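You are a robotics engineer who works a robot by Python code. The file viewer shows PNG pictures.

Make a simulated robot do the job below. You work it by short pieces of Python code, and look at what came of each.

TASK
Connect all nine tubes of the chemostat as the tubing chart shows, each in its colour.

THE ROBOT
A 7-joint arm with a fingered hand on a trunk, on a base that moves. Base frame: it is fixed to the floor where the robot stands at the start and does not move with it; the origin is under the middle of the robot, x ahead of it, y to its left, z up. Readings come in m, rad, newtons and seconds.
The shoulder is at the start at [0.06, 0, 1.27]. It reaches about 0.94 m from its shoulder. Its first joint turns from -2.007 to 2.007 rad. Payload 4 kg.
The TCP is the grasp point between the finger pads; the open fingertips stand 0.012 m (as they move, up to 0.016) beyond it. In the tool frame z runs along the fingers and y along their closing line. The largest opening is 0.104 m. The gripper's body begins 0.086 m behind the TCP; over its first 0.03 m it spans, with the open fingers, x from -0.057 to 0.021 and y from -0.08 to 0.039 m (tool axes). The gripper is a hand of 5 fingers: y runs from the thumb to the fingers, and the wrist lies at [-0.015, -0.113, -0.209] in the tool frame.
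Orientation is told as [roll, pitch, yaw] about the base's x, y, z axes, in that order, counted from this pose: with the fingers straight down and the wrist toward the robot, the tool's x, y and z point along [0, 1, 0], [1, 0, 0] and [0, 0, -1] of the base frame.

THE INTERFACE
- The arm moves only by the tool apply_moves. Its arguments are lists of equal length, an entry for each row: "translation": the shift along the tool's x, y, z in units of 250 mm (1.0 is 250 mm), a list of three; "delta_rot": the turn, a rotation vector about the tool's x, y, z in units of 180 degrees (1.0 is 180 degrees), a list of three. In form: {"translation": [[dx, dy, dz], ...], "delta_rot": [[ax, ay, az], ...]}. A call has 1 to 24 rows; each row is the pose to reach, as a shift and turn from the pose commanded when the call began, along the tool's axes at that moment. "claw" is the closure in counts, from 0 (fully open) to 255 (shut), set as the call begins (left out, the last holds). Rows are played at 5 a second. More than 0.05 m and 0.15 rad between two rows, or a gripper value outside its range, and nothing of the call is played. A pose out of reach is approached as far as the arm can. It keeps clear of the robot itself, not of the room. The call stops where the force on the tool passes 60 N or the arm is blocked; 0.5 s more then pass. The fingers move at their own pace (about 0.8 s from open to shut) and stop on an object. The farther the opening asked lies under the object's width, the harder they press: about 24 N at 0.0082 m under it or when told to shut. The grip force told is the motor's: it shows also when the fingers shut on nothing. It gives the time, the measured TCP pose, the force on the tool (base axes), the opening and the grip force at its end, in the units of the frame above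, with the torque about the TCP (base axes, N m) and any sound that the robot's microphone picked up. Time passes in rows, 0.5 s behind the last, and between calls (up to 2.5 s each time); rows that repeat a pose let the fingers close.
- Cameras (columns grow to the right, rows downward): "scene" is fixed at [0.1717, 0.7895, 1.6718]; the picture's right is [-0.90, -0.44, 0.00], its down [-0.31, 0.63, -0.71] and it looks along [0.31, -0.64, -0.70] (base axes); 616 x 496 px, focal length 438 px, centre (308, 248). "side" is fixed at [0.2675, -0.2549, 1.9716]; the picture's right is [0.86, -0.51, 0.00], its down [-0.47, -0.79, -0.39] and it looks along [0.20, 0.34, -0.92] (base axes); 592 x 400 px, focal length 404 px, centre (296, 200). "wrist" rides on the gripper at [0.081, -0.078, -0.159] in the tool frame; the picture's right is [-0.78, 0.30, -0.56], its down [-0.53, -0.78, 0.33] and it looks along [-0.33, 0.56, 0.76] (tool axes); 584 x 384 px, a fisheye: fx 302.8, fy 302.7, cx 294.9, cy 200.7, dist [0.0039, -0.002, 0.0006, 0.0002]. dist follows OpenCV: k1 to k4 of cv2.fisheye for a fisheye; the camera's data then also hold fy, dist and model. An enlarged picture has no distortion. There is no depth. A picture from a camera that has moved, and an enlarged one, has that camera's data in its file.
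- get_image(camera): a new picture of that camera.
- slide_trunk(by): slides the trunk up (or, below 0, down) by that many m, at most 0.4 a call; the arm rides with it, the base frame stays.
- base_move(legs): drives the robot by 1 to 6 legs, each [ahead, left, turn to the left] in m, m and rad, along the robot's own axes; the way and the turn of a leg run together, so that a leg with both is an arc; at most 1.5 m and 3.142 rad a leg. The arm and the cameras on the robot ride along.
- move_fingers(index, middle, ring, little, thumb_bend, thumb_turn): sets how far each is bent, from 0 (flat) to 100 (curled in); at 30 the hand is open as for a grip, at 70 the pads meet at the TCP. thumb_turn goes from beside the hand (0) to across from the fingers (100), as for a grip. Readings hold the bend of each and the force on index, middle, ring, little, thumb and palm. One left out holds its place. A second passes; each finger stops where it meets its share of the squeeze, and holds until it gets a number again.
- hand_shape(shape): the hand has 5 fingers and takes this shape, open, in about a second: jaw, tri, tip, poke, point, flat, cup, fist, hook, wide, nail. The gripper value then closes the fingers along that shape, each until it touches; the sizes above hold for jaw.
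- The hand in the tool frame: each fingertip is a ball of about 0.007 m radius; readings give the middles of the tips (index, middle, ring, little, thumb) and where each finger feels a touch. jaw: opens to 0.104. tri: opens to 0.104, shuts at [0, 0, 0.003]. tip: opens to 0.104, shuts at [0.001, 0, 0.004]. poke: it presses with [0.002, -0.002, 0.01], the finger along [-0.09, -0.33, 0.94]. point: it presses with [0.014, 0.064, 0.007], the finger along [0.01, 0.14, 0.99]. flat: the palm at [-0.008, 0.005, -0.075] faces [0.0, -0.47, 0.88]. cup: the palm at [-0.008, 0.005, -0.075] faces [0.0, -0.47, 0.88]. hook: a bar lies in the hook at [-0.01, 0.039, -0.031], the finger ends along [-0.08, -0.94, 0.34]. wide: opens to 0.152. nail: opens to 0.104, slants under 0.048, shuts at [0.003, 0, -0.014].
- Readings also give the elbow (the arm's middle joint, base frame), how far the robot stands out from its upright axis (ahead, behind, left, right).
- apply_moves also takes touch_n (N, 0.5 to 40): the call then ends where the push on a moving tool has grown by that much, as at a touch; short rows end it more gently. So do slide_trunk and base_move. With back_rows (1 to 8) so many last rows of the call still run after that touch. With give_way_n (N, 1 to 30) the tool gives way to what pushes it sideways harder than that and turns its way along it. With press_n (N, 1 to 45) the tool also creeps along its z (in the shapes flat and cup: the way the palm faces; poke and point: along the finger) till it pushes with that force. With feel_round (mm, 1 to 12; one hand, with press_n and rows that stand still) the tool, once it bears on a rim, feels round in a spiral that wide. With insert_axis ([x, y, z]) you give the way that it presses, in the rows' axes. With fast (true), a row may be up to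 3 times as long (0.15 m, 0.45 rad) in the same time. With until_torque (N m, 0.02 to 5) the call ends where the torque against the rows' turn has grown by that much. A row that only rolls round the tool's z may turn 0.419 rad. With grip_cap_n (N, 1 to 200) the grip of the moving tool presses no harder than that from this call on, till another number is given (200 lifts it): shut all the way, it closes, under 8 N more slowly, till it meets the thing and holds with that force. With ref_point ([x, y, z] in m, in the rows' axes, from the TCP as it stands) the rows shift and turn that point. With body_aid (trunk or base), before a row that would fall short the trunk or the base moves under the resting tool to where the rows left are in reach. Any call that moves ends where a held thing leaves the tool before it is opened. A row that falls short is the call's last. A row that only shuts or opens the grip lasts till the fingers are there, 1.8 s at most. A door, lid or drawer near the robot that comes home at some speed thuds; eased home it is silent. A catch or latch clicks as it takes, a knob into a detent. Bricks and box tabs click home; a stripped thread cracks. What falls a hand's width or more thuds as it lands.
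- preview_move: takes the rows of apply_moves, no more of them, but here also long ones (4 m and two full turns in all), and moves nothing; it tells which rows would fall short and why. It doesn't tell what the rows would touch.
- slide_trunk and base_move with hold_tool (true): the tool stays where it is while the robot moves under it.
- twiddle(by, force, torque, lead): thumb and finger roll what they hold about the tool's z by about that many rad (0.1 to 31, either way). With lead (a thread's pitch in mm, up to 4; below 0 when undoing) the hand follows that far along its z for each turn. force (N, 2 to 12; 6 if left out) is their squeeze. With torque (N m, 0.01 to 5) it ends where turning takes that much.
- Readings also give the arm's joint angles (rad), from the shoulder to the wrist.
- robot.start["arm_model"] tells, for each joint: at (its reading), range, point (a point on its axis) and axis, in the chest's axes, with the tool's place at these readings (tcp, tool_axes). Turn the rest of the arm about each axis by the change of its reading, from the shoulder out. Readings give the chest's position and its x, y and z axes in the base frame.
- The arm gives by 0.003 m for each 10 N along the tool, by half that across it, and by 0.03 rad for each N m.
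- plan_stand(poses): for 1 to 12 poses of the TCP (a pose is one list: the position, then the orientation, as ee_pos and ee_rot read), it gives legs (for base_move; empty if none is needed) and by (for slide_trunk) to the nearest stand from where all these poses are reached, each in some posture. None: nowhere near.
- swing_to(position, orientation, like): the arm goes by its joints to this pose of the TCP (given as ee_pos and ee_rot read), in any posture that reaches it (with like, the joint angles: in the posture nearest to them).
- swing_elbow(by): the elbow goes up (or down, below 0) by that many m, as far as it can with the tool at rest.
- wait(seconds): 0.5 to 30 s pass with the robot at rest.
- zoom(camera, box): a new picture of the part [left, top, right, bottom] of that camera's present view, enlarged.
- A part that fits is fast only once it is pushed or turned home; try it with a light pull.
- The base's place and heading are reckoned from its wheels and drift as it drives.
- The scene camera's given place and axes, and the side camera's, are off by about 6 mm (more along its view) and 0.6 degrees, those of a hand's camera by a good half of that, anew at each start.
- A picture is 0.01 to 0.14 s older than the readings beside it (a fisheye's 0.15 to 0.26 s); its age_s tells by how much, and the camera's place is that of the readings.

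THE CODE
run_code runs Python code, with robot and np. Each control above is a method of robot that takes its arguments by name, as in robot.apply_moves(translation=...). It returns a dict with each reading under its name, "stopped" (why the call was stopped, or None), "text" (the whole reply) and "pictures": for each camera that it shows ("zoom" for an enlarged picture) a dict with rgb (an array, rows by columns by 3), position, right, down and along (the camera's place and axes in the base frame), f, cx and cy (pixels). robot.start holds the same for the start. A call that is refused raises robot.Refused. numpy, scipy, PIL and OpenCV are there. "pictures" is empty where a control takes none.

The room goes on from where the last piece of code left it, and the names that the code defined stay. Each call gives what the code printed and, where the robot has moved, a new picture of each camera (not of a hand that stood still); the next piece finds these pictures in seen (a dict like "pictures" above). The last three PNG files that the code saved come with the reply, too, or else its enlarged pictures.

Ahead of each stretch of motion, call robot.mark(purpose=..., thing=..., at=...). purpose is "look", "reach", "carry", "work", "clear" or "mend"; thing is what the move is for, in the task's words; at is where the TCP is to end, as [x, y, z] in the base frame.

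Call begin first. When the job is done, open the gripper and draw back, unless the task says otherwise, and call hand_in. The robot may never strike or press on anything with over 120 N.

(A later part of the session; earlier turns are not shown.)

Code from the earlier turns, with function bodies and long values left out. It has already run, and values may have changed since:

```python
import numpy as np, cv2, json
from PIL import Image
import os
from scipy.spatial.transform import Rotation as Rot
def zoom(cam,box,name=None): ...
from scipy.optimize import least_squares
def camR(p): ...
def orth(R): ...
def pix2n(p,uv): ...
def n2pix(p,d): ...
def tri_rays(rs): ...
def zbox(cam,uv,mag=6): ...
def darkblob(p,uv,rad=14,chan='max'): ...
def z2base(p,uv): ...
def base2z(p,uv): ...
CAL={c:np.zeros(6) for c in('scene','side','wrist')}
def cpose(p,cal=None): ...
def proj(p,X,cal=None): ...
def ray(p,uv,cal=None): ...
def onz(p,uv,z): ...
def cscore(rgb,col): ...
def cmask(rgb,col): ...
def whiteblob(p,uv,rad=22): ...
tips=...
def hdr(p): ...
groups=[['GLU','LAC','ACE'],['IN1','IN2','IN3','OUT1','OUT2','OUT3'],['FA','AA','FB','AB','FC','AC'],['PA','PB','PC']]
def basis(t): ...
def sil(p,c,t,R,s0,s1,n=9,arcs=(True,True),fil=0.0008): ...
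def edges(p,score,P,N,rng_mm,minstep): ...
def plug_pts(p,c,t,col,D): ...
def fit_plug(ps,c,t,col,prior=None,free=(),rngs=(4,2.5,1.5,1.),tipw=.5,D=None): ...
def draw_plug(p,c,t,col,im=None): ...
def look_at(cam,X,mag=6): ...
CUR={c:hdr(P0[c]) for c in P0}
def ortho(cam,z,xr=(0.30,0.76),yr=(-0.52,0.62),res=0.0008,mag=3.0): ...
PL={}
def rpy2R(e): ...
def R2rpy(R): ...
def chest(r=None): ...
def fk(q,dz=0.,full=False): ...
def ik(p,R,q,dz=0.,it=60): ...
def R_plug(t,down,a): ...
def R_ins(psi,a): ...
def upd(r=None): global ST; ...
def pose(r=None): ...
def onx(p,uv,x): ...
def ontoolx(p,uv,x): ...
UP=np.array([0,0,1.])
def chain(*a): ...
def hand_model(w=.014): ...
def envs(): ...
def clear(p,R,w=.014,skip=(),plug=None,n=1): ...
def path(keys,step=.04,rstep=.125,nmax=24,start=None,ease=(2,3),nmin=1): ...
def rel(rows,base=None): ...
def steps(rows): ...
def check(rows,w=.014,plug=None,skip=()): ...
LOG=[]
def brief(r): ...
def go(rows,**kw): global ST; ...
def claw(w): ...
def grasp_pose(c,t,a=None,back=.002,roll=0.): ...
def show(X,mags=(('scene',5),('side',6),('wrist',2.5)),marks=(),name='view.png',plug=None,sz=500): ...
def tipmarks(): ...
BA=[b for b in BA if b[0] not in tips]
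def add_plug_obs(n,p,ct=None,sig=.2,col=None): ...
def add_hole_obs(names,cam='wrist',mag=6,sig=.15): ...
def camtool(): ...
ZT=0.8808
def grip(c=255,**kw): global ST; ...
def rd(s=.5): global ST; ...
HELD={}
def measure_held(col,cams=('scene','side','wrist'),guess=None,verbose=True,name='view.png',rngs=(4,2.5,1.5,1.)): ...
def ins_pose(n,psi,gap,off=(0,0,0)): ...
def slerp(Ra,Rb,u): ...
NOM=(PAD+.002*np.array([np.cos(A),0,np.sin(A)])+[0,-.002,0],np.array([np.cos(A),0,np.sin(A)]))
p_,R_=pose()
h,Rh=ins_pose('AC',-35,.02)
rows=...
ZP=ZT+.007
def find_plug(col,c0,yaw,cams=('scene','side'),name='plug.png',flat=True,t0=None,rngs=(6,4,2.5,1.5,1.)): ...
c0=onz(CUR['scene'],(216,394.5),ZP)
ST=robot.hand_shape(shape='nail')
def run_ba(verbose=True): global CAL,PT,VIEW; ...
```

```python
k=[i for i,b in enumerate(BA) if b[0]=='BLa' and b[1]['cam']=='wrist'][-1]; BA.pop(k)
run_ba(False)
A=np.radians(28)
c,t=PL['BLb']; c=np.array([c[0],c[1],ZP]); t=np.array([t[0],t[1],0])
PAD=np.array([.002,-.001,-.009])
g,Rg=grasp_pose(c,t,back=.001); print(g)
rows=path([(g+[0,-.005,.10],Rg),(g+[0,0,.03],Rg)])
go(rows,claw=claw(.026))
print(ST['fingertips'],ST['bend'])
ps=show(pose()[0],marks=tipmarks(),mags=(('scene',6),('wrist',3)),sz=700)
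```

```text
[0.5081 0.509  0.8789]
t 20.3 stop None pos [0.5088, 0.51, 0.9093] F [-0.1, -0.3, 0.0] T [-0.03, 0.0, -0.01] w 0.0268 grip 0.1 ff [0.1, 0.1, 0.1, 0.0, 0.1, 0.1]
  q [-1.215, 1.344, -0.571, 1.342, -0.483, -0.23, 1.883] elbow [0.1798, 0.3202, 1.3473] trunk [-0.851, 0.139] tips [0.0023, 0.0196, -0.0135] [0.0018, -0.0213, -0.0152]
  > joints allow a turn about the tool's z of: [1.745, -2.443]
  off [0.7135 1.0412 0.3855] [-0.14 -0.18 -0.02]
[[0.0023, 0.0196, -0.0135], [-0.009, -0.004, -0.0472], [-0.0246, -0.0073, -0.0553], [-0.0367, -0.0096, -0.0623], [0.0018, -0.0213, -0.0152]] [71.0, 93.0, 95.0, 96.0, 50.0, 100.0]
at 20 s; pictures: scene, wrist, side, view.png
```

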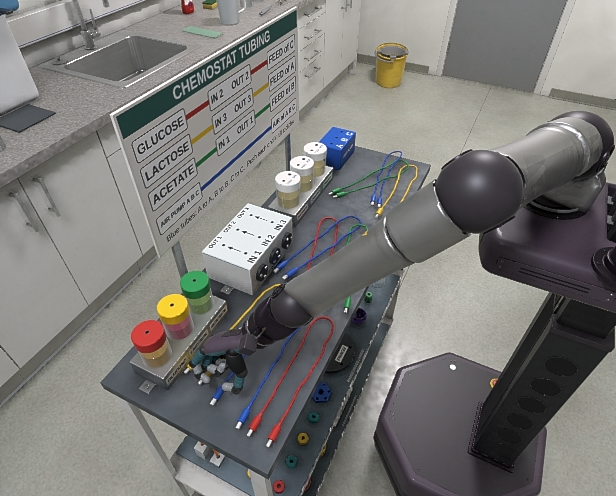

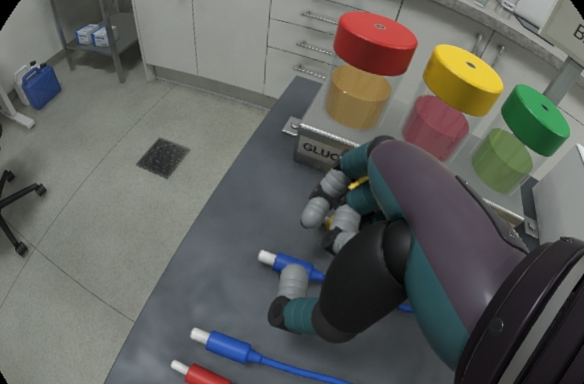

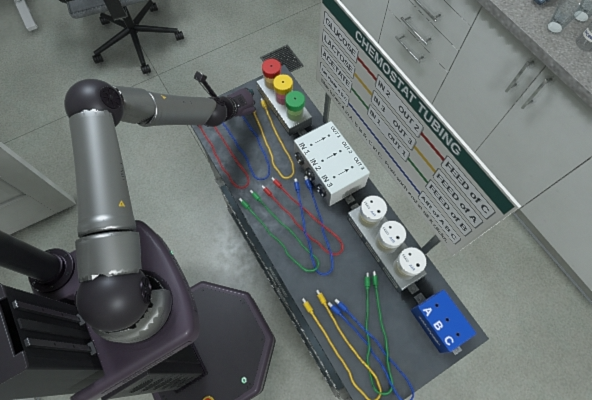

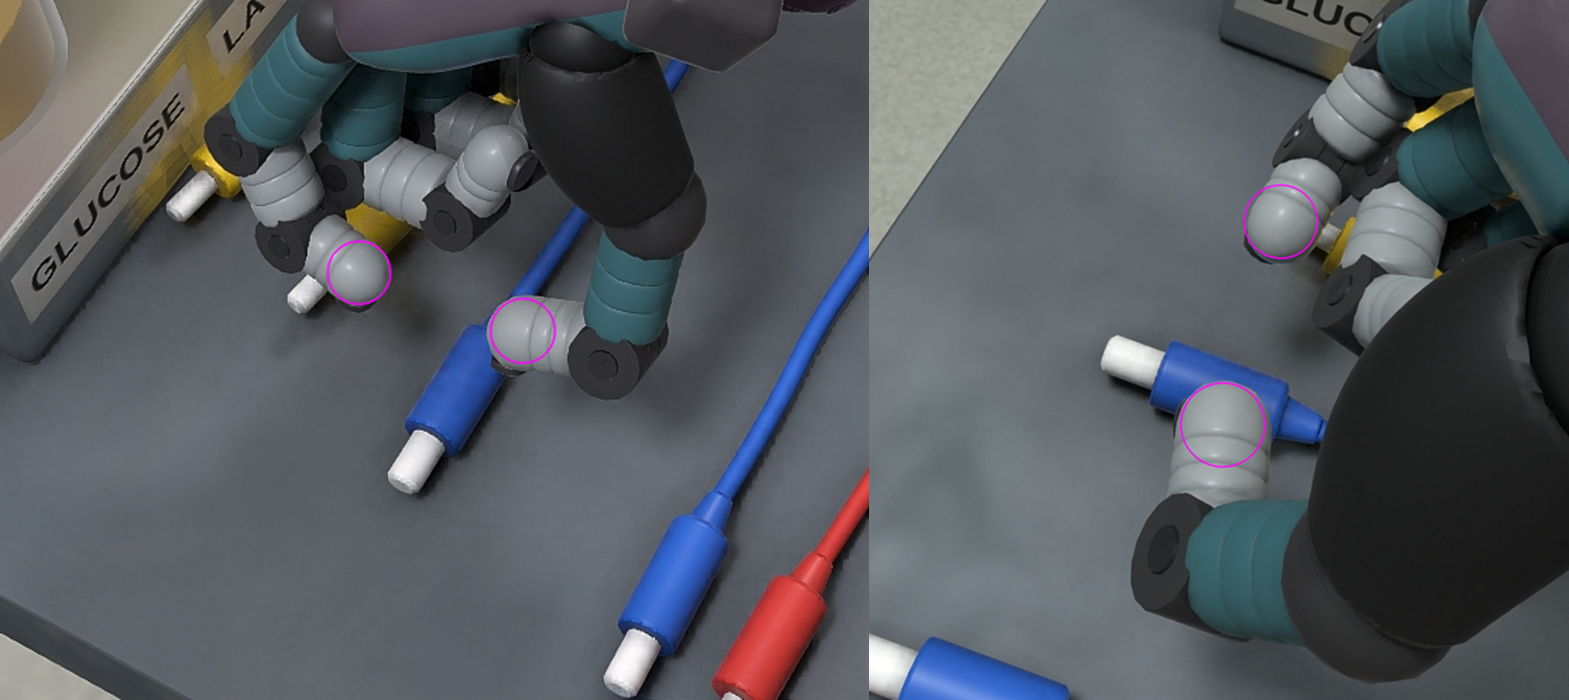

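```python
A=np.radians(33); PAD=np.array([.0008,-.001,.0035])
c,t=PL['BLb']; c=np.array([c[0],c[1],ZP]); t=np.array([t[0],t[1],0])
for rl in(-3,3):
    g,Rg=grasp_pose(c,t,back=.001,roll=np.radians(rl)); print(rl,'index side height',Rg[2,1])
g,Rg=grasp_pose(c,t,back=.001,roll=np.radians(3))
if Rg[2,1]>0: g,Rg=grasp_pose(c,t,back=.001,roll=np.radians(-3))
print(g,Rg)
go(path([(g+[0,0,.04],Rg)]))
ST=robot.hand_shape(shape='tip'); upd()
rows=path([(g+[0,0,.022],Rg)],step=.005,nmin=4)
go(rows,claw=claw(.022))
ps=show(pose()[0],marks=tipmarks(),mags=(('scene',6),('wrist',3)),sz=600,plug=(*PL['BLb'],'B'))
```

```text
-3 index side height 0.05233595624294385
3 index side height -0.052335956242943855
[0.5086 0.5039 0.8902] [[-0.0289  0.9963 -0.081 ]
 [ 0.8387  0.0682  0.5404]
 [ 0.5439 -0.0523 -0.8375]]
t 21.4 stop None pos [0.5082, 0.5031, 0.9287] F [-0.1, -0.7, 0.1] T [-0.01, -0.02, -0.03] w 0.0268 grip 0.1 ff [0.1, 0.0, 0.1, 0.1, 0.1, 0.0]
  q [-1.133, 1.262, -0.489, 1.403, -0.543, -0.309, 1.89] elbow [0.2027, 0.304, 1.3775] trunk [-0.851, 0.139] tips [0.0013, 0.0209, -0.0134] [0.0018, -0.0213, -0.0152]
  > joints allow a turn about the tool's z of: [1.92, -2.618]
  off [-0.3597 -0.8429 -1.5439] [-0.05 -0.02 -0.13]
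t 24.3 stop None pos [0.5085, 0.5054, 0.9122] F [-0.2, 0.0, 0.8] T [0.0, 0.02, -0.02] w 0.0212 grip 0.1 ff [0.0, 0.1, 0.0, 0.0, 0.0, 0.0]
  q [-1.131, 1.307, -0.494, 1.374, -0.511, -0.319, 1.88] elbow [0.2024, 0.3082, 1.3624] trunk [-0.851, 0.139] tips [0.001, 0.0136, 0.0036] [-0.0002, -0.0164, 0.0017]
  > joints allow a turn about the tool's z of: [1.92, -2.443]
  off [-0.0597  1.4571 -0.0439] [-0.    0.09  0.09]
at 24 s; pictures: scene, wrist, side, view.png
```

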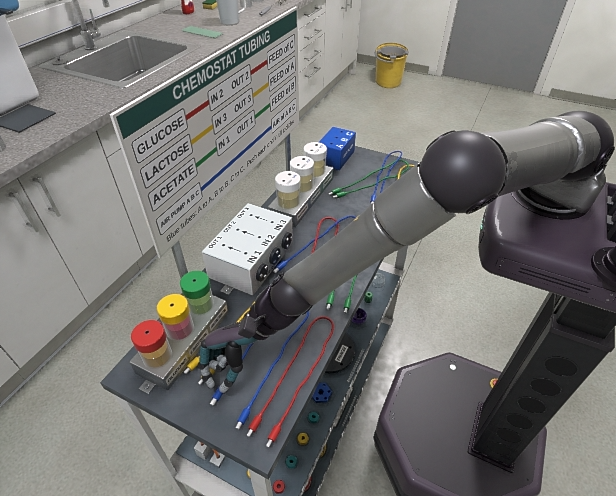

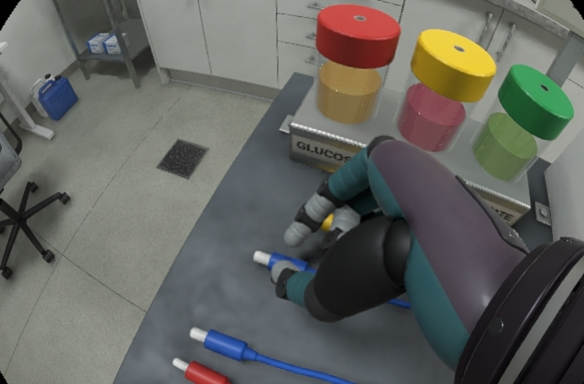

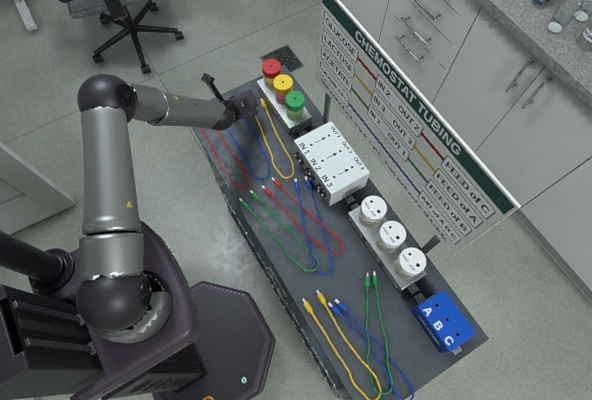

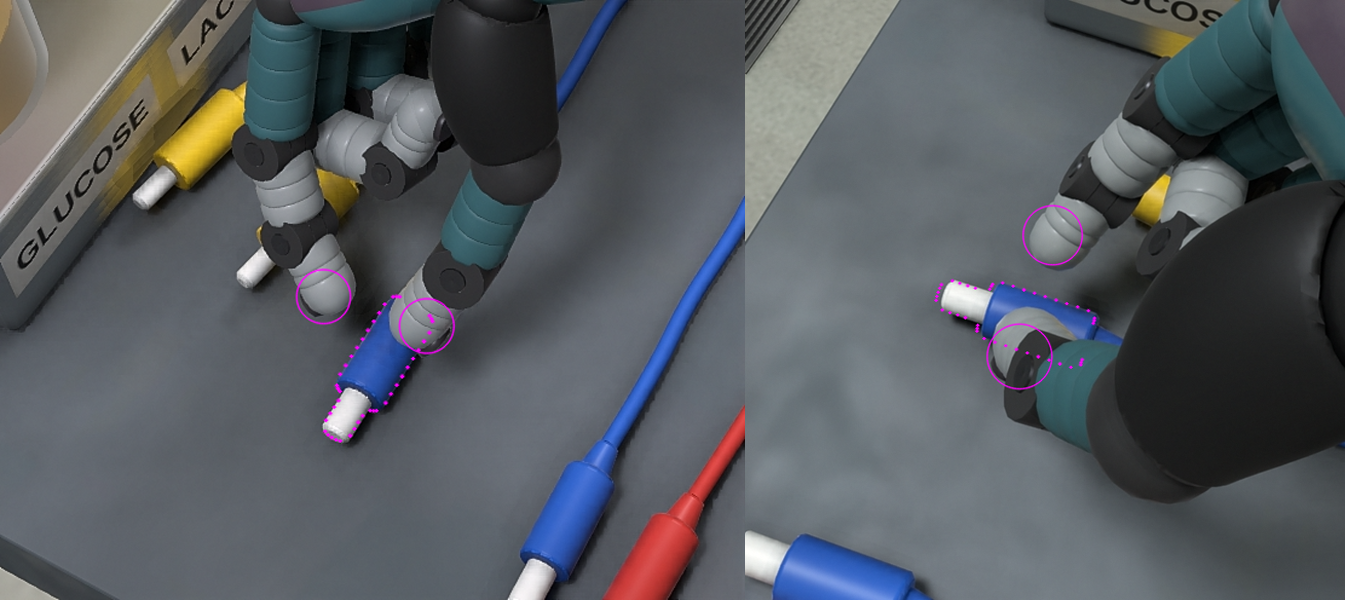

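```python
PL['BLb']=find_plug('B',PL['BLb'][0],-3,cams=('scene','wrist'),name=None)
c,t=PL['BLb']; c=np.array([c[0],c[1],ZP]); t=np.array([t[0],t[1],0])
g,Rg=grasp_pose(c,t,back=.001,roll=np.radians(2.5))
def lower(g,Rg,zlow=.8875,zslow=.897,tn=3.,**kw):
    p_,R_=pose(); n=max(2,int(np.ceil((p_[2]-zslow)/.005)))
    zs=list(np.linspace(p_[2],zslow,n+1)[1:])+list(np.arange(zslow-.002,zlow-1e-4,-.002))
    rows=[(np.r_[p_[:2]+(g[:2]-p_[:2])*min(1,(i+1)/2),z],slerp(R_,Rg,min(1,(i+1)/2))) for i,z in enumerate(zs)]
    return go(rows,touch_n=tn,**kw)
lower(g,Rg)
def pinch(cap=7,press=4,n=6):
    global ST
    p,R=pose()
    ST=robot.apply_moves(translation=[[0,0,0]]*n,delta_rot=[[0,0,0]]*n,claw=255,grip_cap_n=cap,press_n=press,insert_axis=(R.T@-UP).tolist())
    LOG.append({k:v for k,v in ST.items() if k!='pictures'}); brief(ST); upd()
pinch()
measure_held('B',cams=('scene','wrist'),guess=NOM)
```

```text
plug [0.5078 0.5067 0.8866] [-0.0426  0.9991  0.0038] yaw -2.4 inl 62 66 0.14
t 26.8 stop stopped in row 8: the force on the tool changed by as much as was asked; the commanded pose now lies on the row's line, as far along as the tool got pos [0.5103, 0.5017, 0.8937] F [0.3, -0.9, 2.1] T [0.01, -0.01, 0.01] w 0.0224 grip 0.0 ff [1.8, 0.0, 0.0, 0.0, 0.1, 0.0]
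  q [-1.169, 1.377, -0.541, 1.349, -0.405, -0.325, 1.866] elbow [0.1956, 0.3178, 1.3352] trunk [-0.851, 0.139] tips [-0.0003, 0.0178, 0.0032] [0.0001, -0.019, 0.0024]
  > touch: [[-0.0053, 0.0187, 0.0105], -, -, -, -]
  > joints allow a turn about the tool's z of: [1.92, -2.443]
  > stopped in row 8: the force on the tool changed by as much as was asked; the commanded pose now lies on the row's line, as far along as the tool got
  off [ 1.2173 -1.5084  4.7   ] [ 0.01 -0.27 -0.21]
t 29.3 stop None pos [0.5098, 0.5027, 0.8928] F [-0.8, -1.4, 4.2] T [0.02, 0.0, 0.02] w 0.0096 grip 6.8 ff [6.8, 0.0, 0.1, 0.0, 7.6, 0.1]
  q [-1.168, 1.379, -0.539, 1.347, -0.405, -0.325, 1.866] elbow [0.1958, 0.3177, 1.3405] trunk [-0.851, 0.139] tips [0.0014, 0.01, 0.0041] [-0.0003, -0.0127, 0.0022]
  > mean force: [-0.43, 0.36, 3.75]
  > touch: [[-0.001, 0.0067, 0.0064], -, -, -, [-0.0012, -0.008, 0.005]]
  > joints allow a turn about the tool's z of: [1.92, -2.443]
plug in tool [ 1.8453 -1.5655  6.5639] a 31.3 side -0.6 | inl 37 69 0.29 | world [0.5079 0.5078 0.8884] [-0.048   0.9984  0.0304]
at 29 s; pictures: scene, wrist, side, view.png
```

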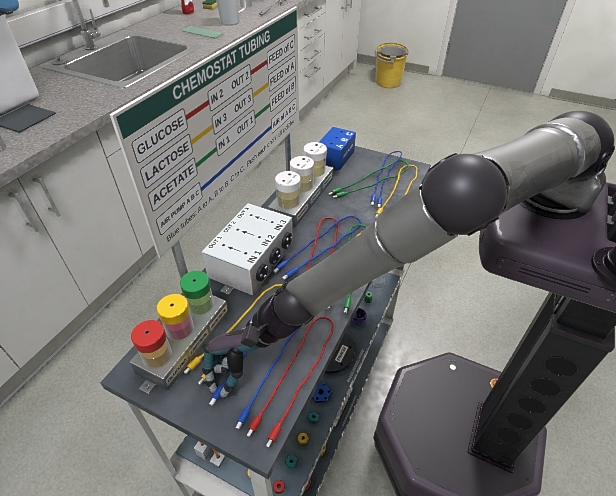

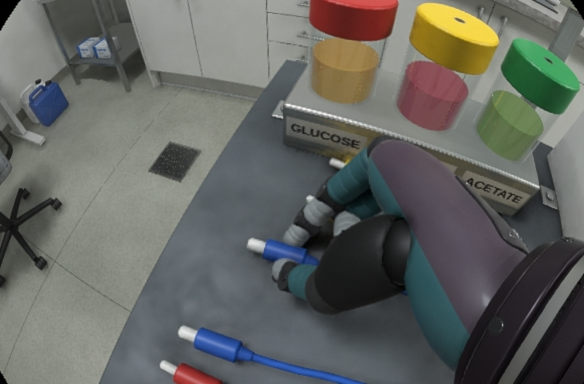

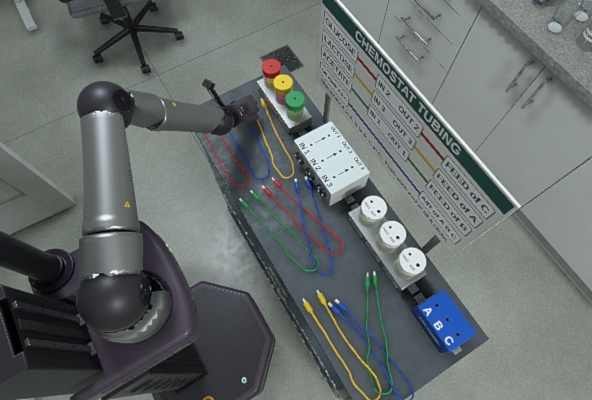

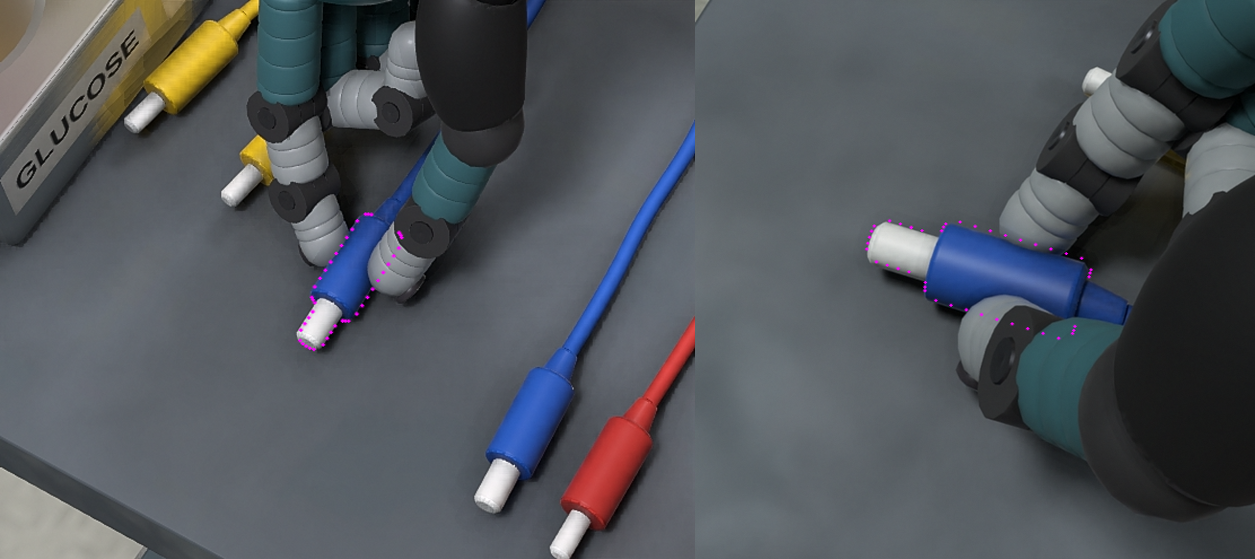

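```python
p_,R_=pose()
robot.mark(purpose='carry',thing='blue tube end to AIR of column C',at=(PT['AC']+[0,0,.015]).tolist())
go([(p_+[0,0,z],R_) for z in(.005,.013,.021,.03)])
measure_held('B',cams=('scene','wrist'))
```

```text
t 30.7 stop None pos [0.5092, 0.5018, 0.9205] F [0.1, 0.1, -0.3] T [-0.03, 0.0, 0.0] w 0.0081 grip 2.8 ff [2.6, 0.0, 0.0, 0.1, 2.7, 0.0]
  q [-1.157, 1.293, -0.513, 1.401, -0.443, -0.305, 1.848] elbow [0.1929, 0.308, 1.3638] trunk [-0.851, 0.139] tips [0.0012, 0.011, 0.0034] [-0.0003, -0.0127, 0.0022]
  > touch: [[0.0005, 0.0061, 0.0062], -, -, -, [-0.0008, -0.0075, 0.0048]]
  > joints allow a turn about the tool's z of: [1.92, -2.618]
  off [-0.6 -0.9 -2.3] [-0.06 -0.    0.06]
plug in tool [-1.568   0.4849  9.0371] a 29.2 side -2.4 | inl 66 70 0.14 | world [0.5092 0.5054 0.9121] [-0.078   0.9947  0.0668]
at 31 s; pictures: scene, wrist, side, view.png
```

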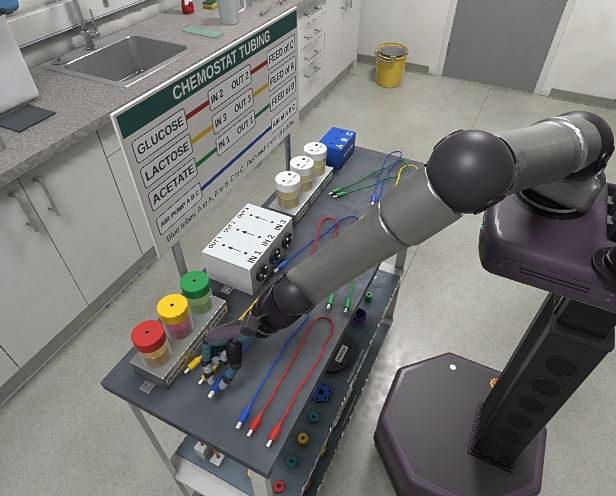

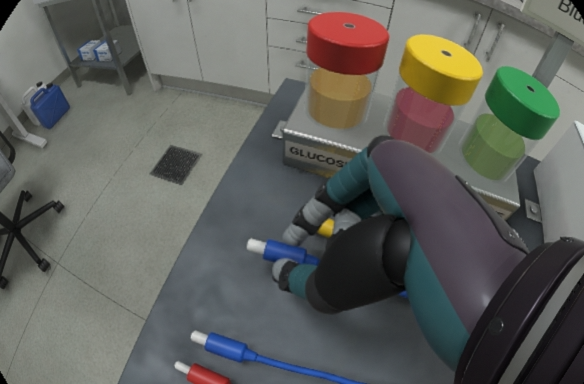

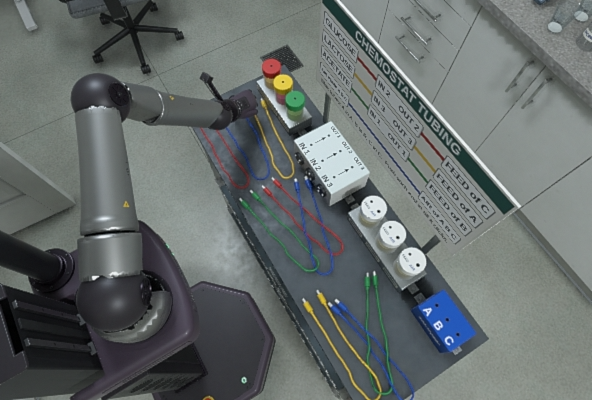

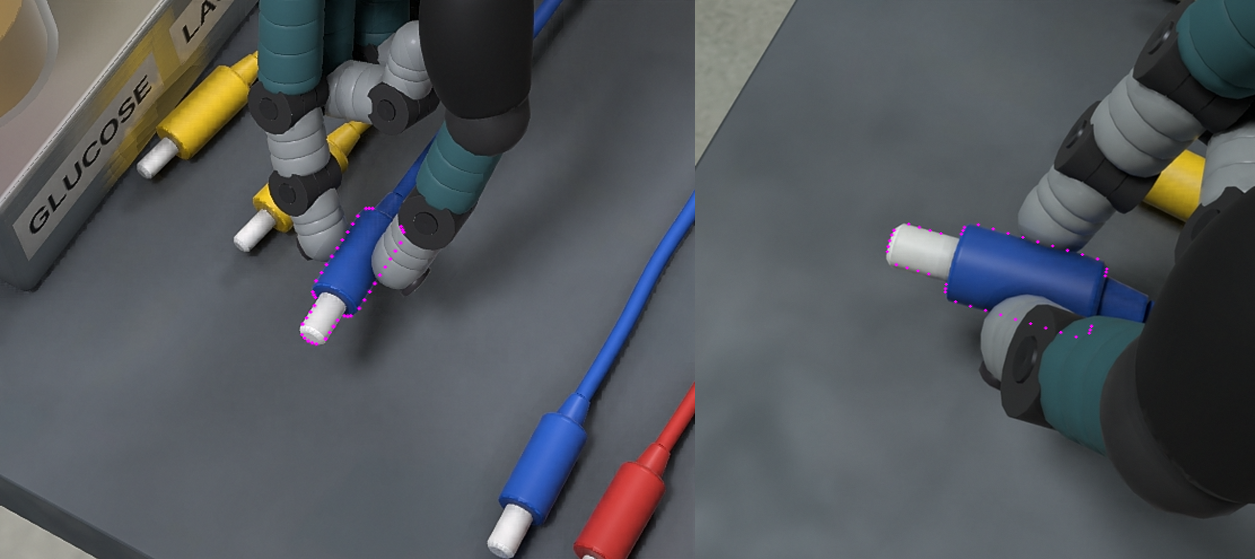

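```python
WB=[215,205,335,305]
w1=zoom('wrist',WB)
rd(1.)
w2=zoom('wrist',WB)
Image.fromarray(np.hstack([w1['rgb'],w2['rgb']])).save('cmp.png')
measure_held('B',cams=('scene','wrist'))
print(ST['text'])
```

```text
t 31.7 stop None pos [0.5091, 0.5015, 0.9205] F [0.5, -0.2, 0.3] T [0.02, 0.01, -0.01] w 0.008 grip 3.5 ff [2.5, 0.0, 0.0, 0.0, 2.6, 0.1]
  q [-1.157, 1.295, -0.513, 1.398, -0.443, -0.305, 1.848] elbow [0.1929, 0.308, 1.3638] trunk [-0.851, 0.139] tips [0.0012, 0.011, 0.0034] [-0.0003, -0.0127, 0.0022]
  > mean force: [0.22, 0.04, -0.37]
  > touch: [[0.0003, 0.0066, 0.0058], -, -, -, [-0.0009, -0.007, 0.0059]]
plug in tool [-0.795   0.646   9.4728] a 28.6 side -2.6 | inl 65 70 0.15 | world [0.5092 0.506  0.9121] [-0.081   0.9937  0.0771]
time: 31.7
ee_pos: [0.5091, 0.5015, 0.9205]
ee_rot: [0.575, 0.04, 0.039]
contact_force: [0.5, -0.2, 0.3]
mean force: [0.22, 0.04, -0.37]
torque: [0.02, 0.01, -0.01]
width: 0.008
grasp_force: 3.5
shape: tip
bend: [66.0, 98.0, 99.0, 100.0, 66.0, 100.0]
finger forces: [2.5, 0.0, 0.0, 0.0, 2.6, 0.1]
fingertips: [[0.0012, 0.011, 0.0034], [-0.0079, -0.0036, -0.0547], [-0.0251, -0.0062, -0.0616], [-0.036, -0.0063, -0.0672], [-0.0003, -0.0127, 0.0022]]
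touch: [[0.0003, 0.0066, 0.0058], -, -, -, [-0.0009, -0.007, 0.0059]]
joint angles: [-1.157, 1.295, -0.513, 1.398, -0.443, -0.305, 1.848]
elbow: [0.1929, 0.308, 1.3638]
trunk travel left (down, up): [-0.851, 0.139]
robot x, y, heading: [-0.0033, 0.0017, 0.003]
stands out: [0.557, 0.276, 0.515, 0.276]
chest position: [-0.0005, 0.0036, 1.2702]
chest axes: [[1.0, 0.0, -0.0012], [0.0, 1.0, -0.0024], [0.0012, 0.0024, 1.0]]
at 32 s; pictures: scene, wrist, side, cmp.png, view.png
```

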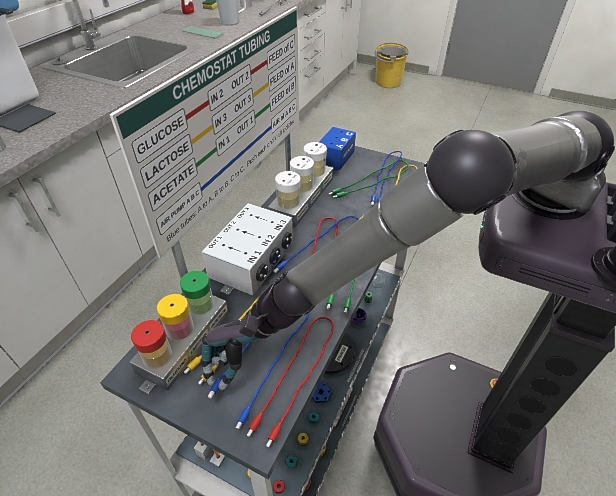

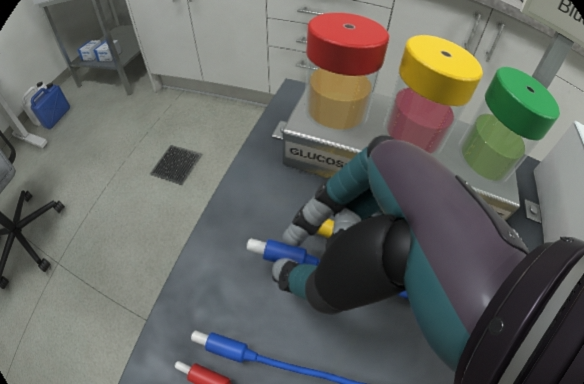

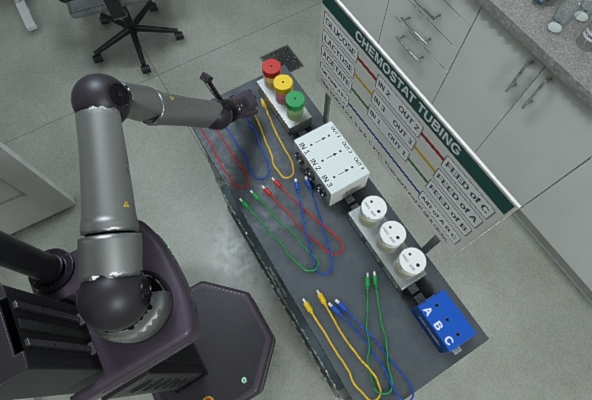

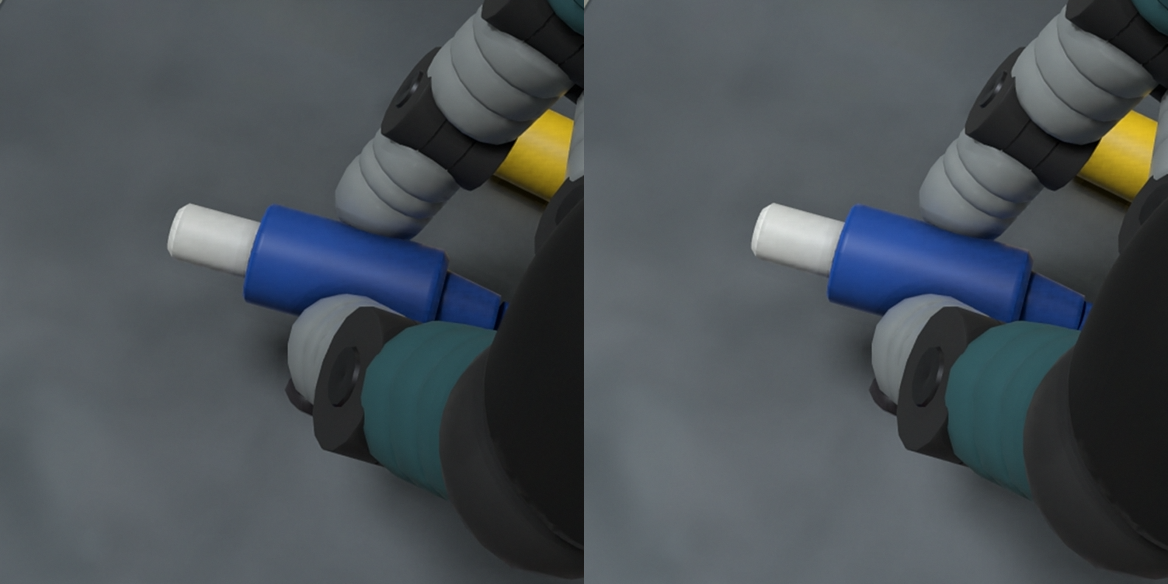

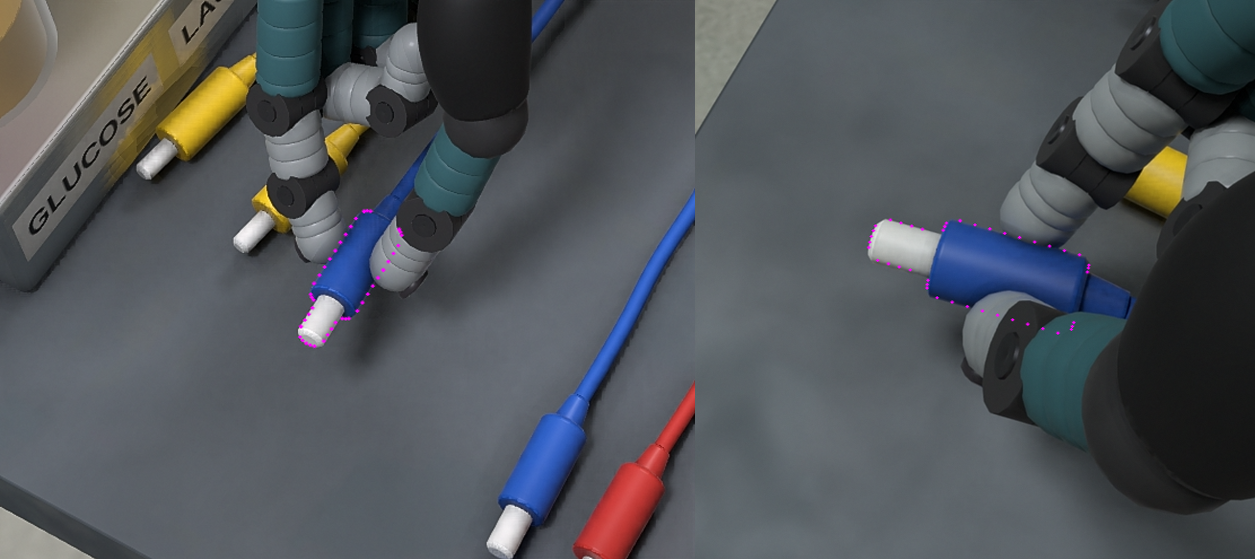

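```python
p_,R_=pose(); h,Rh=ins_pose('AC',-35,.02)
rows=path([(p_+[0,-.02,.08],R_),(np.array([.49,.30,1.10]),slerp(R_,Rh,.3)),(np.array([.52,-.10,1.12]),slerp(R_,Rh,.9)),(h+[-.02,0,.06],Rh),(h,Rh)],step=.04)
check(rows,plug=(HELD['c'],HELD['t']))
go(rows)
if ST['stopped'] is None: measure_held('B',rngs=(8,6,4,2.5,1.5,1))
```

```text
rows 24 steps [0.04 0.11] least clearance 23 (0.02, 'colC', 'ptip') end (0.02, 'colC', 'ptip')
every row is in reach
fingertips at the last pose, as now bent (base frame): [[0.649, -0.197, 1.05], [0.601, -0.181, 1.086], [0.601, -0.185, 1.104], [0.6, -0.187, 1.116], [0.634, -0.216, 1.051]]
t 33.5 stop stopped in row 7: the held thing left the tool; the commanded pose is now the measured one pos [0.5042, 0.3991, 1.0427] F [0.6, 0.2, -0.3] T [-0.02, 0.01, 0.0] w 0.0 grip 3.1 ff [0.0, 0.0, 0.1, 0.0, 0.1, 0.0]
  q [-1.183, 0.89, -0.606, 1.778, -0.696, -0.269, 1.686] elbow [0.1647, 0.2502, 1.4902] trunk [-0.851, 0.139] tips [0.0016, 0.0043, 0.004] [-0.0002, -0.0085, 0.0027]
  > joints allow a turn about the tool's z of: [2.793, -5.934]
  > heard: thud
  > stopped in row 7: the held thing left the tool; the commanded pose is now the measured one
  off [-134.8734  602.8733  -10.9676] [ 72.44  41.91 -33.28]
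at 34 s; pictures: scene, wrist, side
```

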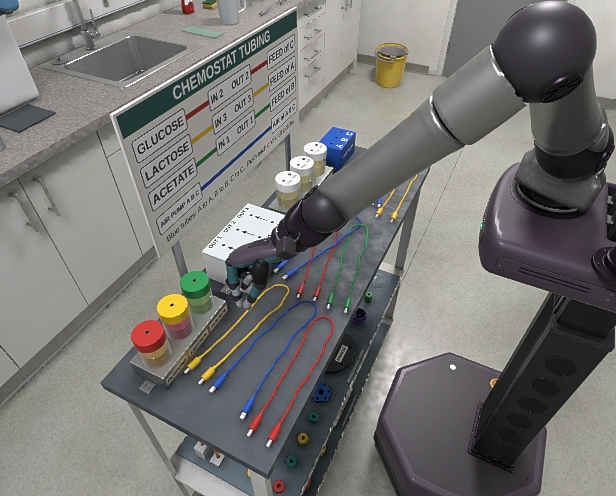

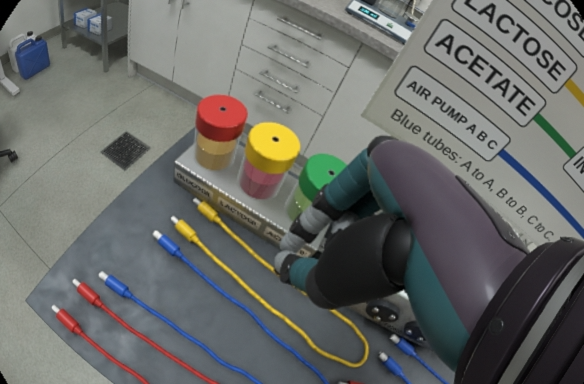

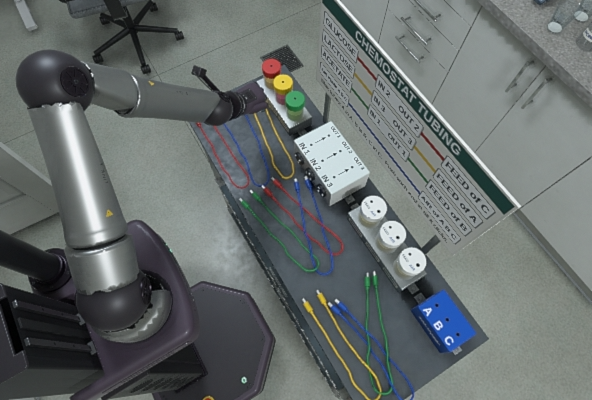

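```python
fs=sorted(os.listdir('pics')); print(len(fs),fs[-130:])
im=Image.open('pics/'+[f for f in fs if 'zoom' in f][-1]); print(im.info)
```

```text
540 ['192_zoom.json', '192_zoom.png', '193_zoom.json', '193_zoom.png', '194_zoom.json', '194_zoom.png', '195_zoom.json', '195_zoom.png', '196_zoom.json', '196_zoom.png', '197_zoom.json', '197_zoom.png', '199_scene.json', '199_scene.png', '200_side.json', '200_side.png', '201_wrist.json', '201_wrist.png', '202_zoom.json', '202_zoom.png', '203_zoom.json', '203_zoom.png', '204_scene.json', '204_scene.png', '204_side.json', '204_side.png', '204_wrist.json', '204_wrist.png', '206_scene.json', '206_scene.png', '207_side.json', '207_side.png', '208_wrist.json', '208_wrist.png', '210_scene.json', '210_scene.png', '211_side.json', '211_side.png', '212_wrist.json', '212_wrist.png', '214_scene.json', '214_scene.png', '215_side.json', '215_side.png', '216_wrist.json', '216_wrist.png', '217_zoom.json', '217_zoom.png', '218_zoom.json', '218_zoom.png', '219_scene.json', '219_scene.png', '219_side.json', '219_side.png', '219_wrist.json', '219_wrist.png', '220_zoom.json', '220_zoom.png', '221_zoom.json', '221_zoom.png', '223_scene.json', '223_scene.png', '224_side.json', '224_side.png', '225_wrist.json', '225_wrist.png', '227_scene.json', '227_scene.png', '228_side.json', '228_side.png', '229_wrist.json', '229_wrist.png', '230_zoom.json', '230_zoom.png', '231_zoom.json', '231_zoom.png', '232_scene.json', '232_scene.png', '232_side.json', '232_side.png', '232_wrist.json', '232_wrist.png', '234_scene.json', '234_scene.png', '235_side.json', '235_side.png', '236_wrist.json', '236_wrist.png', '237_zoom.json', '237_zoom.png', '238_zoom.json', '238_zoom.png', '239_scene.json', '239_scene.png', '239_side.json', '239_side.png', '239_wrist.json',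 '239_wrist.png', '240_zoom.json', '240_zoom.png', '242_scene.json', '242_scene.png', '243_side.json', '243_side.png', '244_wrist.json', '244_wrist.png', '245_zoom.json', '245_zoom.png', '246_zoom.json', '246_zoom.png', '247_zoom.json', '247_zoom.png', '248_scene.json', '248_scene.png', '248_side.json', '248_side.png', '248_wrist.json', '248_wrist.png', '251_scene.json', '251_scene.png', '252_side.json', '252_side.png', '253_wrist.json', '253_wrist.png', '254_scene.json', '254_scene.png', '254_side.json', '254_side.png', '254_wrist.json', '254_wrist.png']
{}
at 34 s; pictures: none, as the robot has not moved
```

```python
def load(n):
    j=json.load(open('pics/%s.json'%n)); p={k:(np.array(v) if isinstance(v,list) else v) for k,v in j.items()}
    p['rgb']=np.array(Image.open('pics/%s.png'%n).convert('RGB'))
    return p
zs=[f[:-4] for f in sorted(os.listdir('pics')) if f.endswith('zoom.png') and int(f[:3])>140]
ZZ={}
for n in zs:
    p=load(n); pos=p['position']
    p['cam']='scene' if abs(pos[2]-1.6718)<1e-3 else 'side' if abs(pos[2]-1.9716)<1e-3 else 'wrist'
    ZZ[n]=p; print(n,p['cam'],pos,round(p['f']),p.get('time'),end=' | ')
print(list(p))
```

```text
141_zoom wrist [0.4024 0.5068 1.1013] 1027 None | 142_zoom wrist [0.4024 0.5068 1.1013] 709 None | 143_zoom wrist [0.4024 0.5068 1.1013] 1050 None | 144_zoom wrist [0.4024 0.5068 1.1013] 1015 None | 145_zoom scene [0.1717 0.7895 1.6718] 2189 None | 146_zoom side [ 0.2675 -0.2549  1.9716] 2420 None | 147_zoom wrist [0.4024 0.5068 1.1013] 666 None | 152_zoom scene [0.1717 0.7895 1.6718] 2189 None | 153_zoom side [ 0.2675 -0.2549  1.9716] 2423 None | 154_zoom wrist [0.4034 0.5056 1.0695] 672 None | 160_zoom scene [0.1717 0.7895 1.6718] 2189 None | 161_zoom side [ 0.2675 -0.2549  1.9716] 2420 None | 162_zoom wrist [0.4029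 0.5061 1.0695] 672 None | 168_zoom scene [0.1717 0.7895 1.6718] 2626 None | 169_zoom wrist [0.4032 0.5059 1.0693] 1143 None | 171_zoom scene [0.1717 0.7895 1.6718] 2625 None | 172_zoom wrist [0.4032 0.5059 1.0693] 1138 None | 179_zoom scene [0.1717 0.7895 1.6718] 2626 None | 180_zoom side [ 0.2675 -0.2549  1.9716] 2420 None | 181_zoom wrist [0.3863 0.44   1.2113] 1139 None | 183_zoom scene [0.1717 0.7895 1.6718] 2628 None | 184_zoom wrist [0.3863 0.44   1.2113] 1624 None | 190_zoom wrist [0.3869 0.4417 1.2122] 1706 None | 191_zoom wrist [0.3869 0.4417 1.2122] 1700 None | 192_zoom wrist [0.3869 0.4417 1.2122] 1124 None | 193_zoom wrist [0.3869 0.4417 1.2122] 1032 None | 194_zoom wrist [0.3869 0.4417 1.2122] 913 None | 195_zoom wrist [0.3869 0.4417 1.2122] 1433 None | 196_zoom scene [0.1717 0.7895 1.6718] 2625 None | 197_zoom wrist [0.3869 0.4417 1.2122] 1628 None | 202_zoom scene [0.1717 0.7895 1.6718] 2625 None | 203_zoom wrist [0.4298 0.5026 1.0855] 834 None | 217_zoom scene [0.1717 0.7895 1.6718] 2625 None | 218_zoom wrist [0.4425 0.4809 1.0943] 832 None | 220_zoom scene [0.1717 0.7895 1.6718] 2626 None | 221_zoom wrist [0.4425 0.4809 1.0943] 1738 None | 230_zoom scene [0.1717 0.7895 1.6718] 2626 None | 231_zoom wrist [0.44   0.4825 1.0707] 1141 None | 237_zoom scene [0.1717 0.7895 1.6718] 2626 None | 238_zoom wrist [0.4397 0.4799 1.0989] 1139 None | 240_zoom wrist [0.4397 0.4799 1.0989] 1391 None | 245_zoom wrist [0.4398 0.4804 1.0987] 1391 None | 246_zoom scene [0.1717 0.7895 1.6718] 2625 None | 247_zoom wrist [0.4398 0.4804 1.0987] 1140 None | ['position', 'right', 'down', 'along', 'f', 'cx', 'cy', 'age_s', 'rgb', 'cam']
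at 34 s; pictures: none, as the robot has not moved
```

```python
def rewarp(p,d0,f,w=460,h=460):
    u,v=np.meshgrid(np.arange(w)+.5,np.arange(h)+.5); x=(u-w/2)/f+d0[0]/d0[2]; y=(v-h/2)/f+d0[1]/d0[2]
    return cv2.remap(p['rgb'],(p['cx']+p['f']*x-.5).astype(np.float32),(p['cy']+p['f']*y-.5).astype(np.float32),cv2.INTER_CUBIC)
d0=pix2n(ZZ['245_zoom'],(330,260))
top=[];bot=[]
for n,m in (('154','152'),('162','160'),('169','168'),('231','230'),('238','237')):
    im=rewarp(ZZ[n+'_zoom'],d0,1750,380,460)
    for k in range(0,460,40): cv2.line(im,(0,k),(8,k),(255,255,0)); 
    for k in (170,290): cv2.line(im,(0,k),(380,k),(255,0,255))
    cv2.putText(im,n,(10,20),0,.6,(255,255,0)); top.append(im)
    s=ZZ[m+'_zoom']; X=ZZ[n+'_zoom']['position']+orth(camR(ZZ[n+'_zoom']))@d0*.195
    o,R=cpose(s); bot.append(rewarp(s,R.T@(X-o),5500,380,420))
Image.fromarray(np.vstack([np.hstack(top),np.hstack(bot)])).save('cmp.png')
for l in LOG: print(l['time'],l['width'],l['grasp_force'],l['bend'],l['fingertips'][0],l['fingertips'][4])
```

```text
4.3 0.0287 0.0 [60.0, 93.0, 95.0, 96.0, 59.0, 100.0] [0.0002, 0.0201, 0.0046] [-0.0001, -0.0217, 0.0031]
6.8 0.0287 0.1 [60.0, 93.0, 95.0, 96.0, 58.0, 100.0] [0.0002, 0.0201, 0.0046] [-0.0001, -0.0217, 0.0031]
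7.7 0.0125 0.1 [65.0, 93.0, 95.0, 96.0, 64.0, 100.0] [0.0013, 0.0119, 0.0039] [0.0008, -0.0155, 0.0029]
8.2 0.0096 24.0 [69.0, 94.0, 97.0, 97.0, 65.0, 100.0] [0.0008, 0.0076, 0.0027] [0.0003, -0.0131, 0.0022]
10.1 0.0002 19.5 [69.0, 93.0, 95.0, 96.0, 70.0, 100.0] [0.0023, 0.0027, 0.0041] [-0.0007, -0.0081, 0.0037]
20.3 0.0268 0.1 [71.0, 93.0, 95.0, 96.0, 50.0, 100.0] [0.0023, 0.0196, -0.0135] [0.0018, -0.0213, -0.0152]
21.4 0.0268 0.1 [71.0, 93.0, 95.0, 96.0, 50.0, 100.0] [0.0013, 0.0209, -0.0134] [0.0018, -0.0213, -0.0152]
24.3 0.0212 0.1 [65.0, 93.0, 95.0, 96.0, 62.0, 100.0] [0.001, 0.0136, 0.0036] [-0.0002, -0.0164, 0.0017]
26.8 0.0224 0.0 [61.0, 93.0, 95.0, 96.0, 62.0, 100.0] [-0.0003, 0.0178, 0.0032] [0.0001, -0.019, 0.0024]
29.3 0.0096 6.8 [67.0, 100.0, 100.0, 100.0, 66.0, 100.0] [0.0014, 0.01, 0.0041] [-0.0003, -0.0127, 0.0022]
30.7 0.0081 2.8 [66.0, 98.0, 99.0, 100.0, 66.0, 100.0] [0.0012, 0.011, 0.0034] [-0.0003, -0.0127, 0.0022]
31.7 0.008 3.5 [66.0, 98.0, 99.0, 100.0, 66.0, 100.0] [0.0012, 0.011, 0.0034] [-0.0003, -0.0127, 0.0022]
33.5 0.0 3.1 [69.0, 93.0, 95.0, 96.0, 70.0, 100.0] [0.0016, 0.0043, 0.004] [-0.0002, -0.0085, 0.0027]
at 34 s; pictures: cmp.png
```

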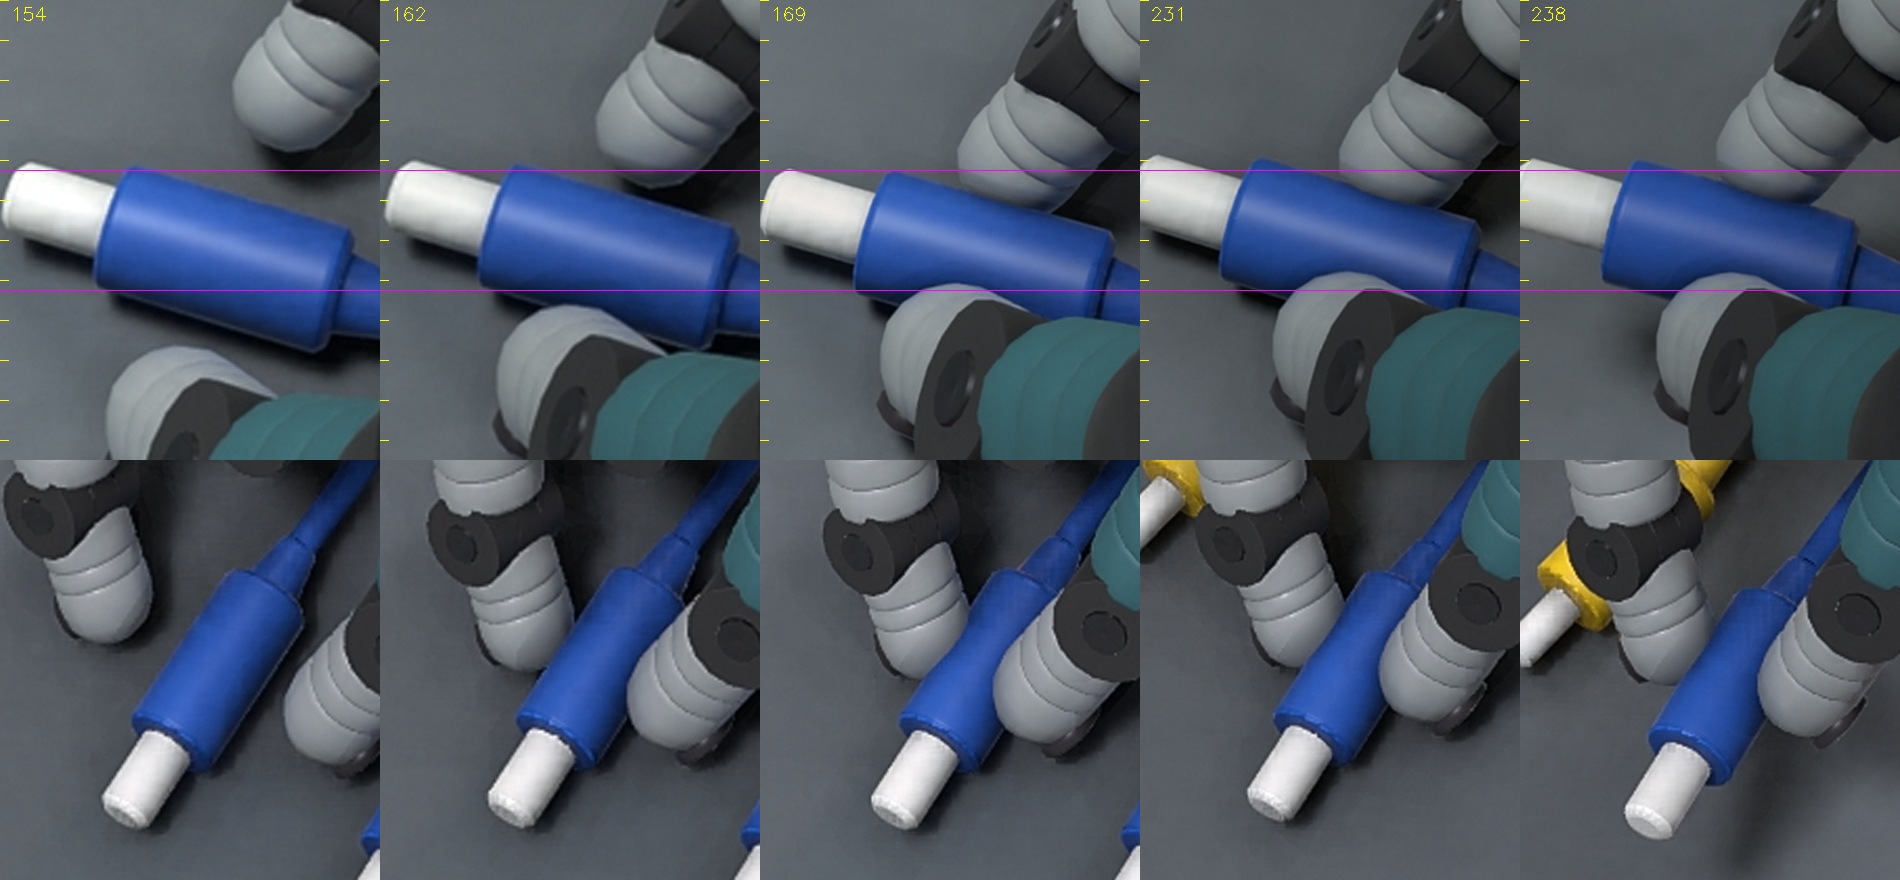

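```python
def unw(p,d0,f,w,h,uv): return n2pix(p,[(uv[0]-w/2)/f+d0[0]/d0[2],(uv[1]-h/2)/f+d0[1]/d0[2],1])
def stage(n,m,feat):
    w=ZZ[n+'_zoom']; s=ZZ[m+'_zoom']; X=w['position']+orth(camR(w))@d0*.195; o,R=cpose(s); ds=R.T@(X-o); out={}
    for k,(a,b) in feat.items():
        P,e=tri_rays([ray(w,unw(w,d0,1750,380,460,a)),ray(s,unw(s,ds,5500,380,420,b))]); out[k]=P; print(n,k,P,np.round(e[0]*1000,2))
    return out
stage('154','152',{'index':((289,97),(108,141)),'thumb':((166,406),(330,258)),'plugtip':((12,198),(125,349))})
stage('231','230',{'index':((1396-1140,158),(1295-1140,166)),'thumb':((1333-1140,333),(1425-1140,213)),'plugtip':((1141-1140,190),(1272-1140,344))})
stage('238','237',{'index':((1773-1520,153),(1662-1520,178)),'thumb':((1717-1520,333),(1804-1520,228)),'plugtip':((1518-1520,191),(1650-1520,361))})
a=rewarp(ZZ['202_zoom'],pix2n(ZZ['202_zoom'],(400,280)),7000,900,560); b=rewarp(ZZ['203_zoom'],pix2n(ZZ['203_zoom'],(300,300)),1500,600,560)
Image.fromarray(np.hstack([a,b])).save('cmp.png')
```

```text
154 index [0.5012 0.5249 0.8874] 0.21
154 thumb [0.4609 0.5263 0.8904] 0.26
154 plugtip [0.4798 0.5504 0.888 ] 0.71
231 index [0.5194 0.507  0.8896] 0.67
231 thumb [0.4965 0.5059 0.8935] 0.01
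231 plugtip [0.5062 0.5318 0.8893] 0.43
238 index [0.5216 0.5047 0.9142] 0.7
238 thumb [0.498  0.5028 0.9165] 0.28
238 plugtip [0.5067 0.5295 0.9145] 0.0
at 34 s; pictures: cmp.png
```

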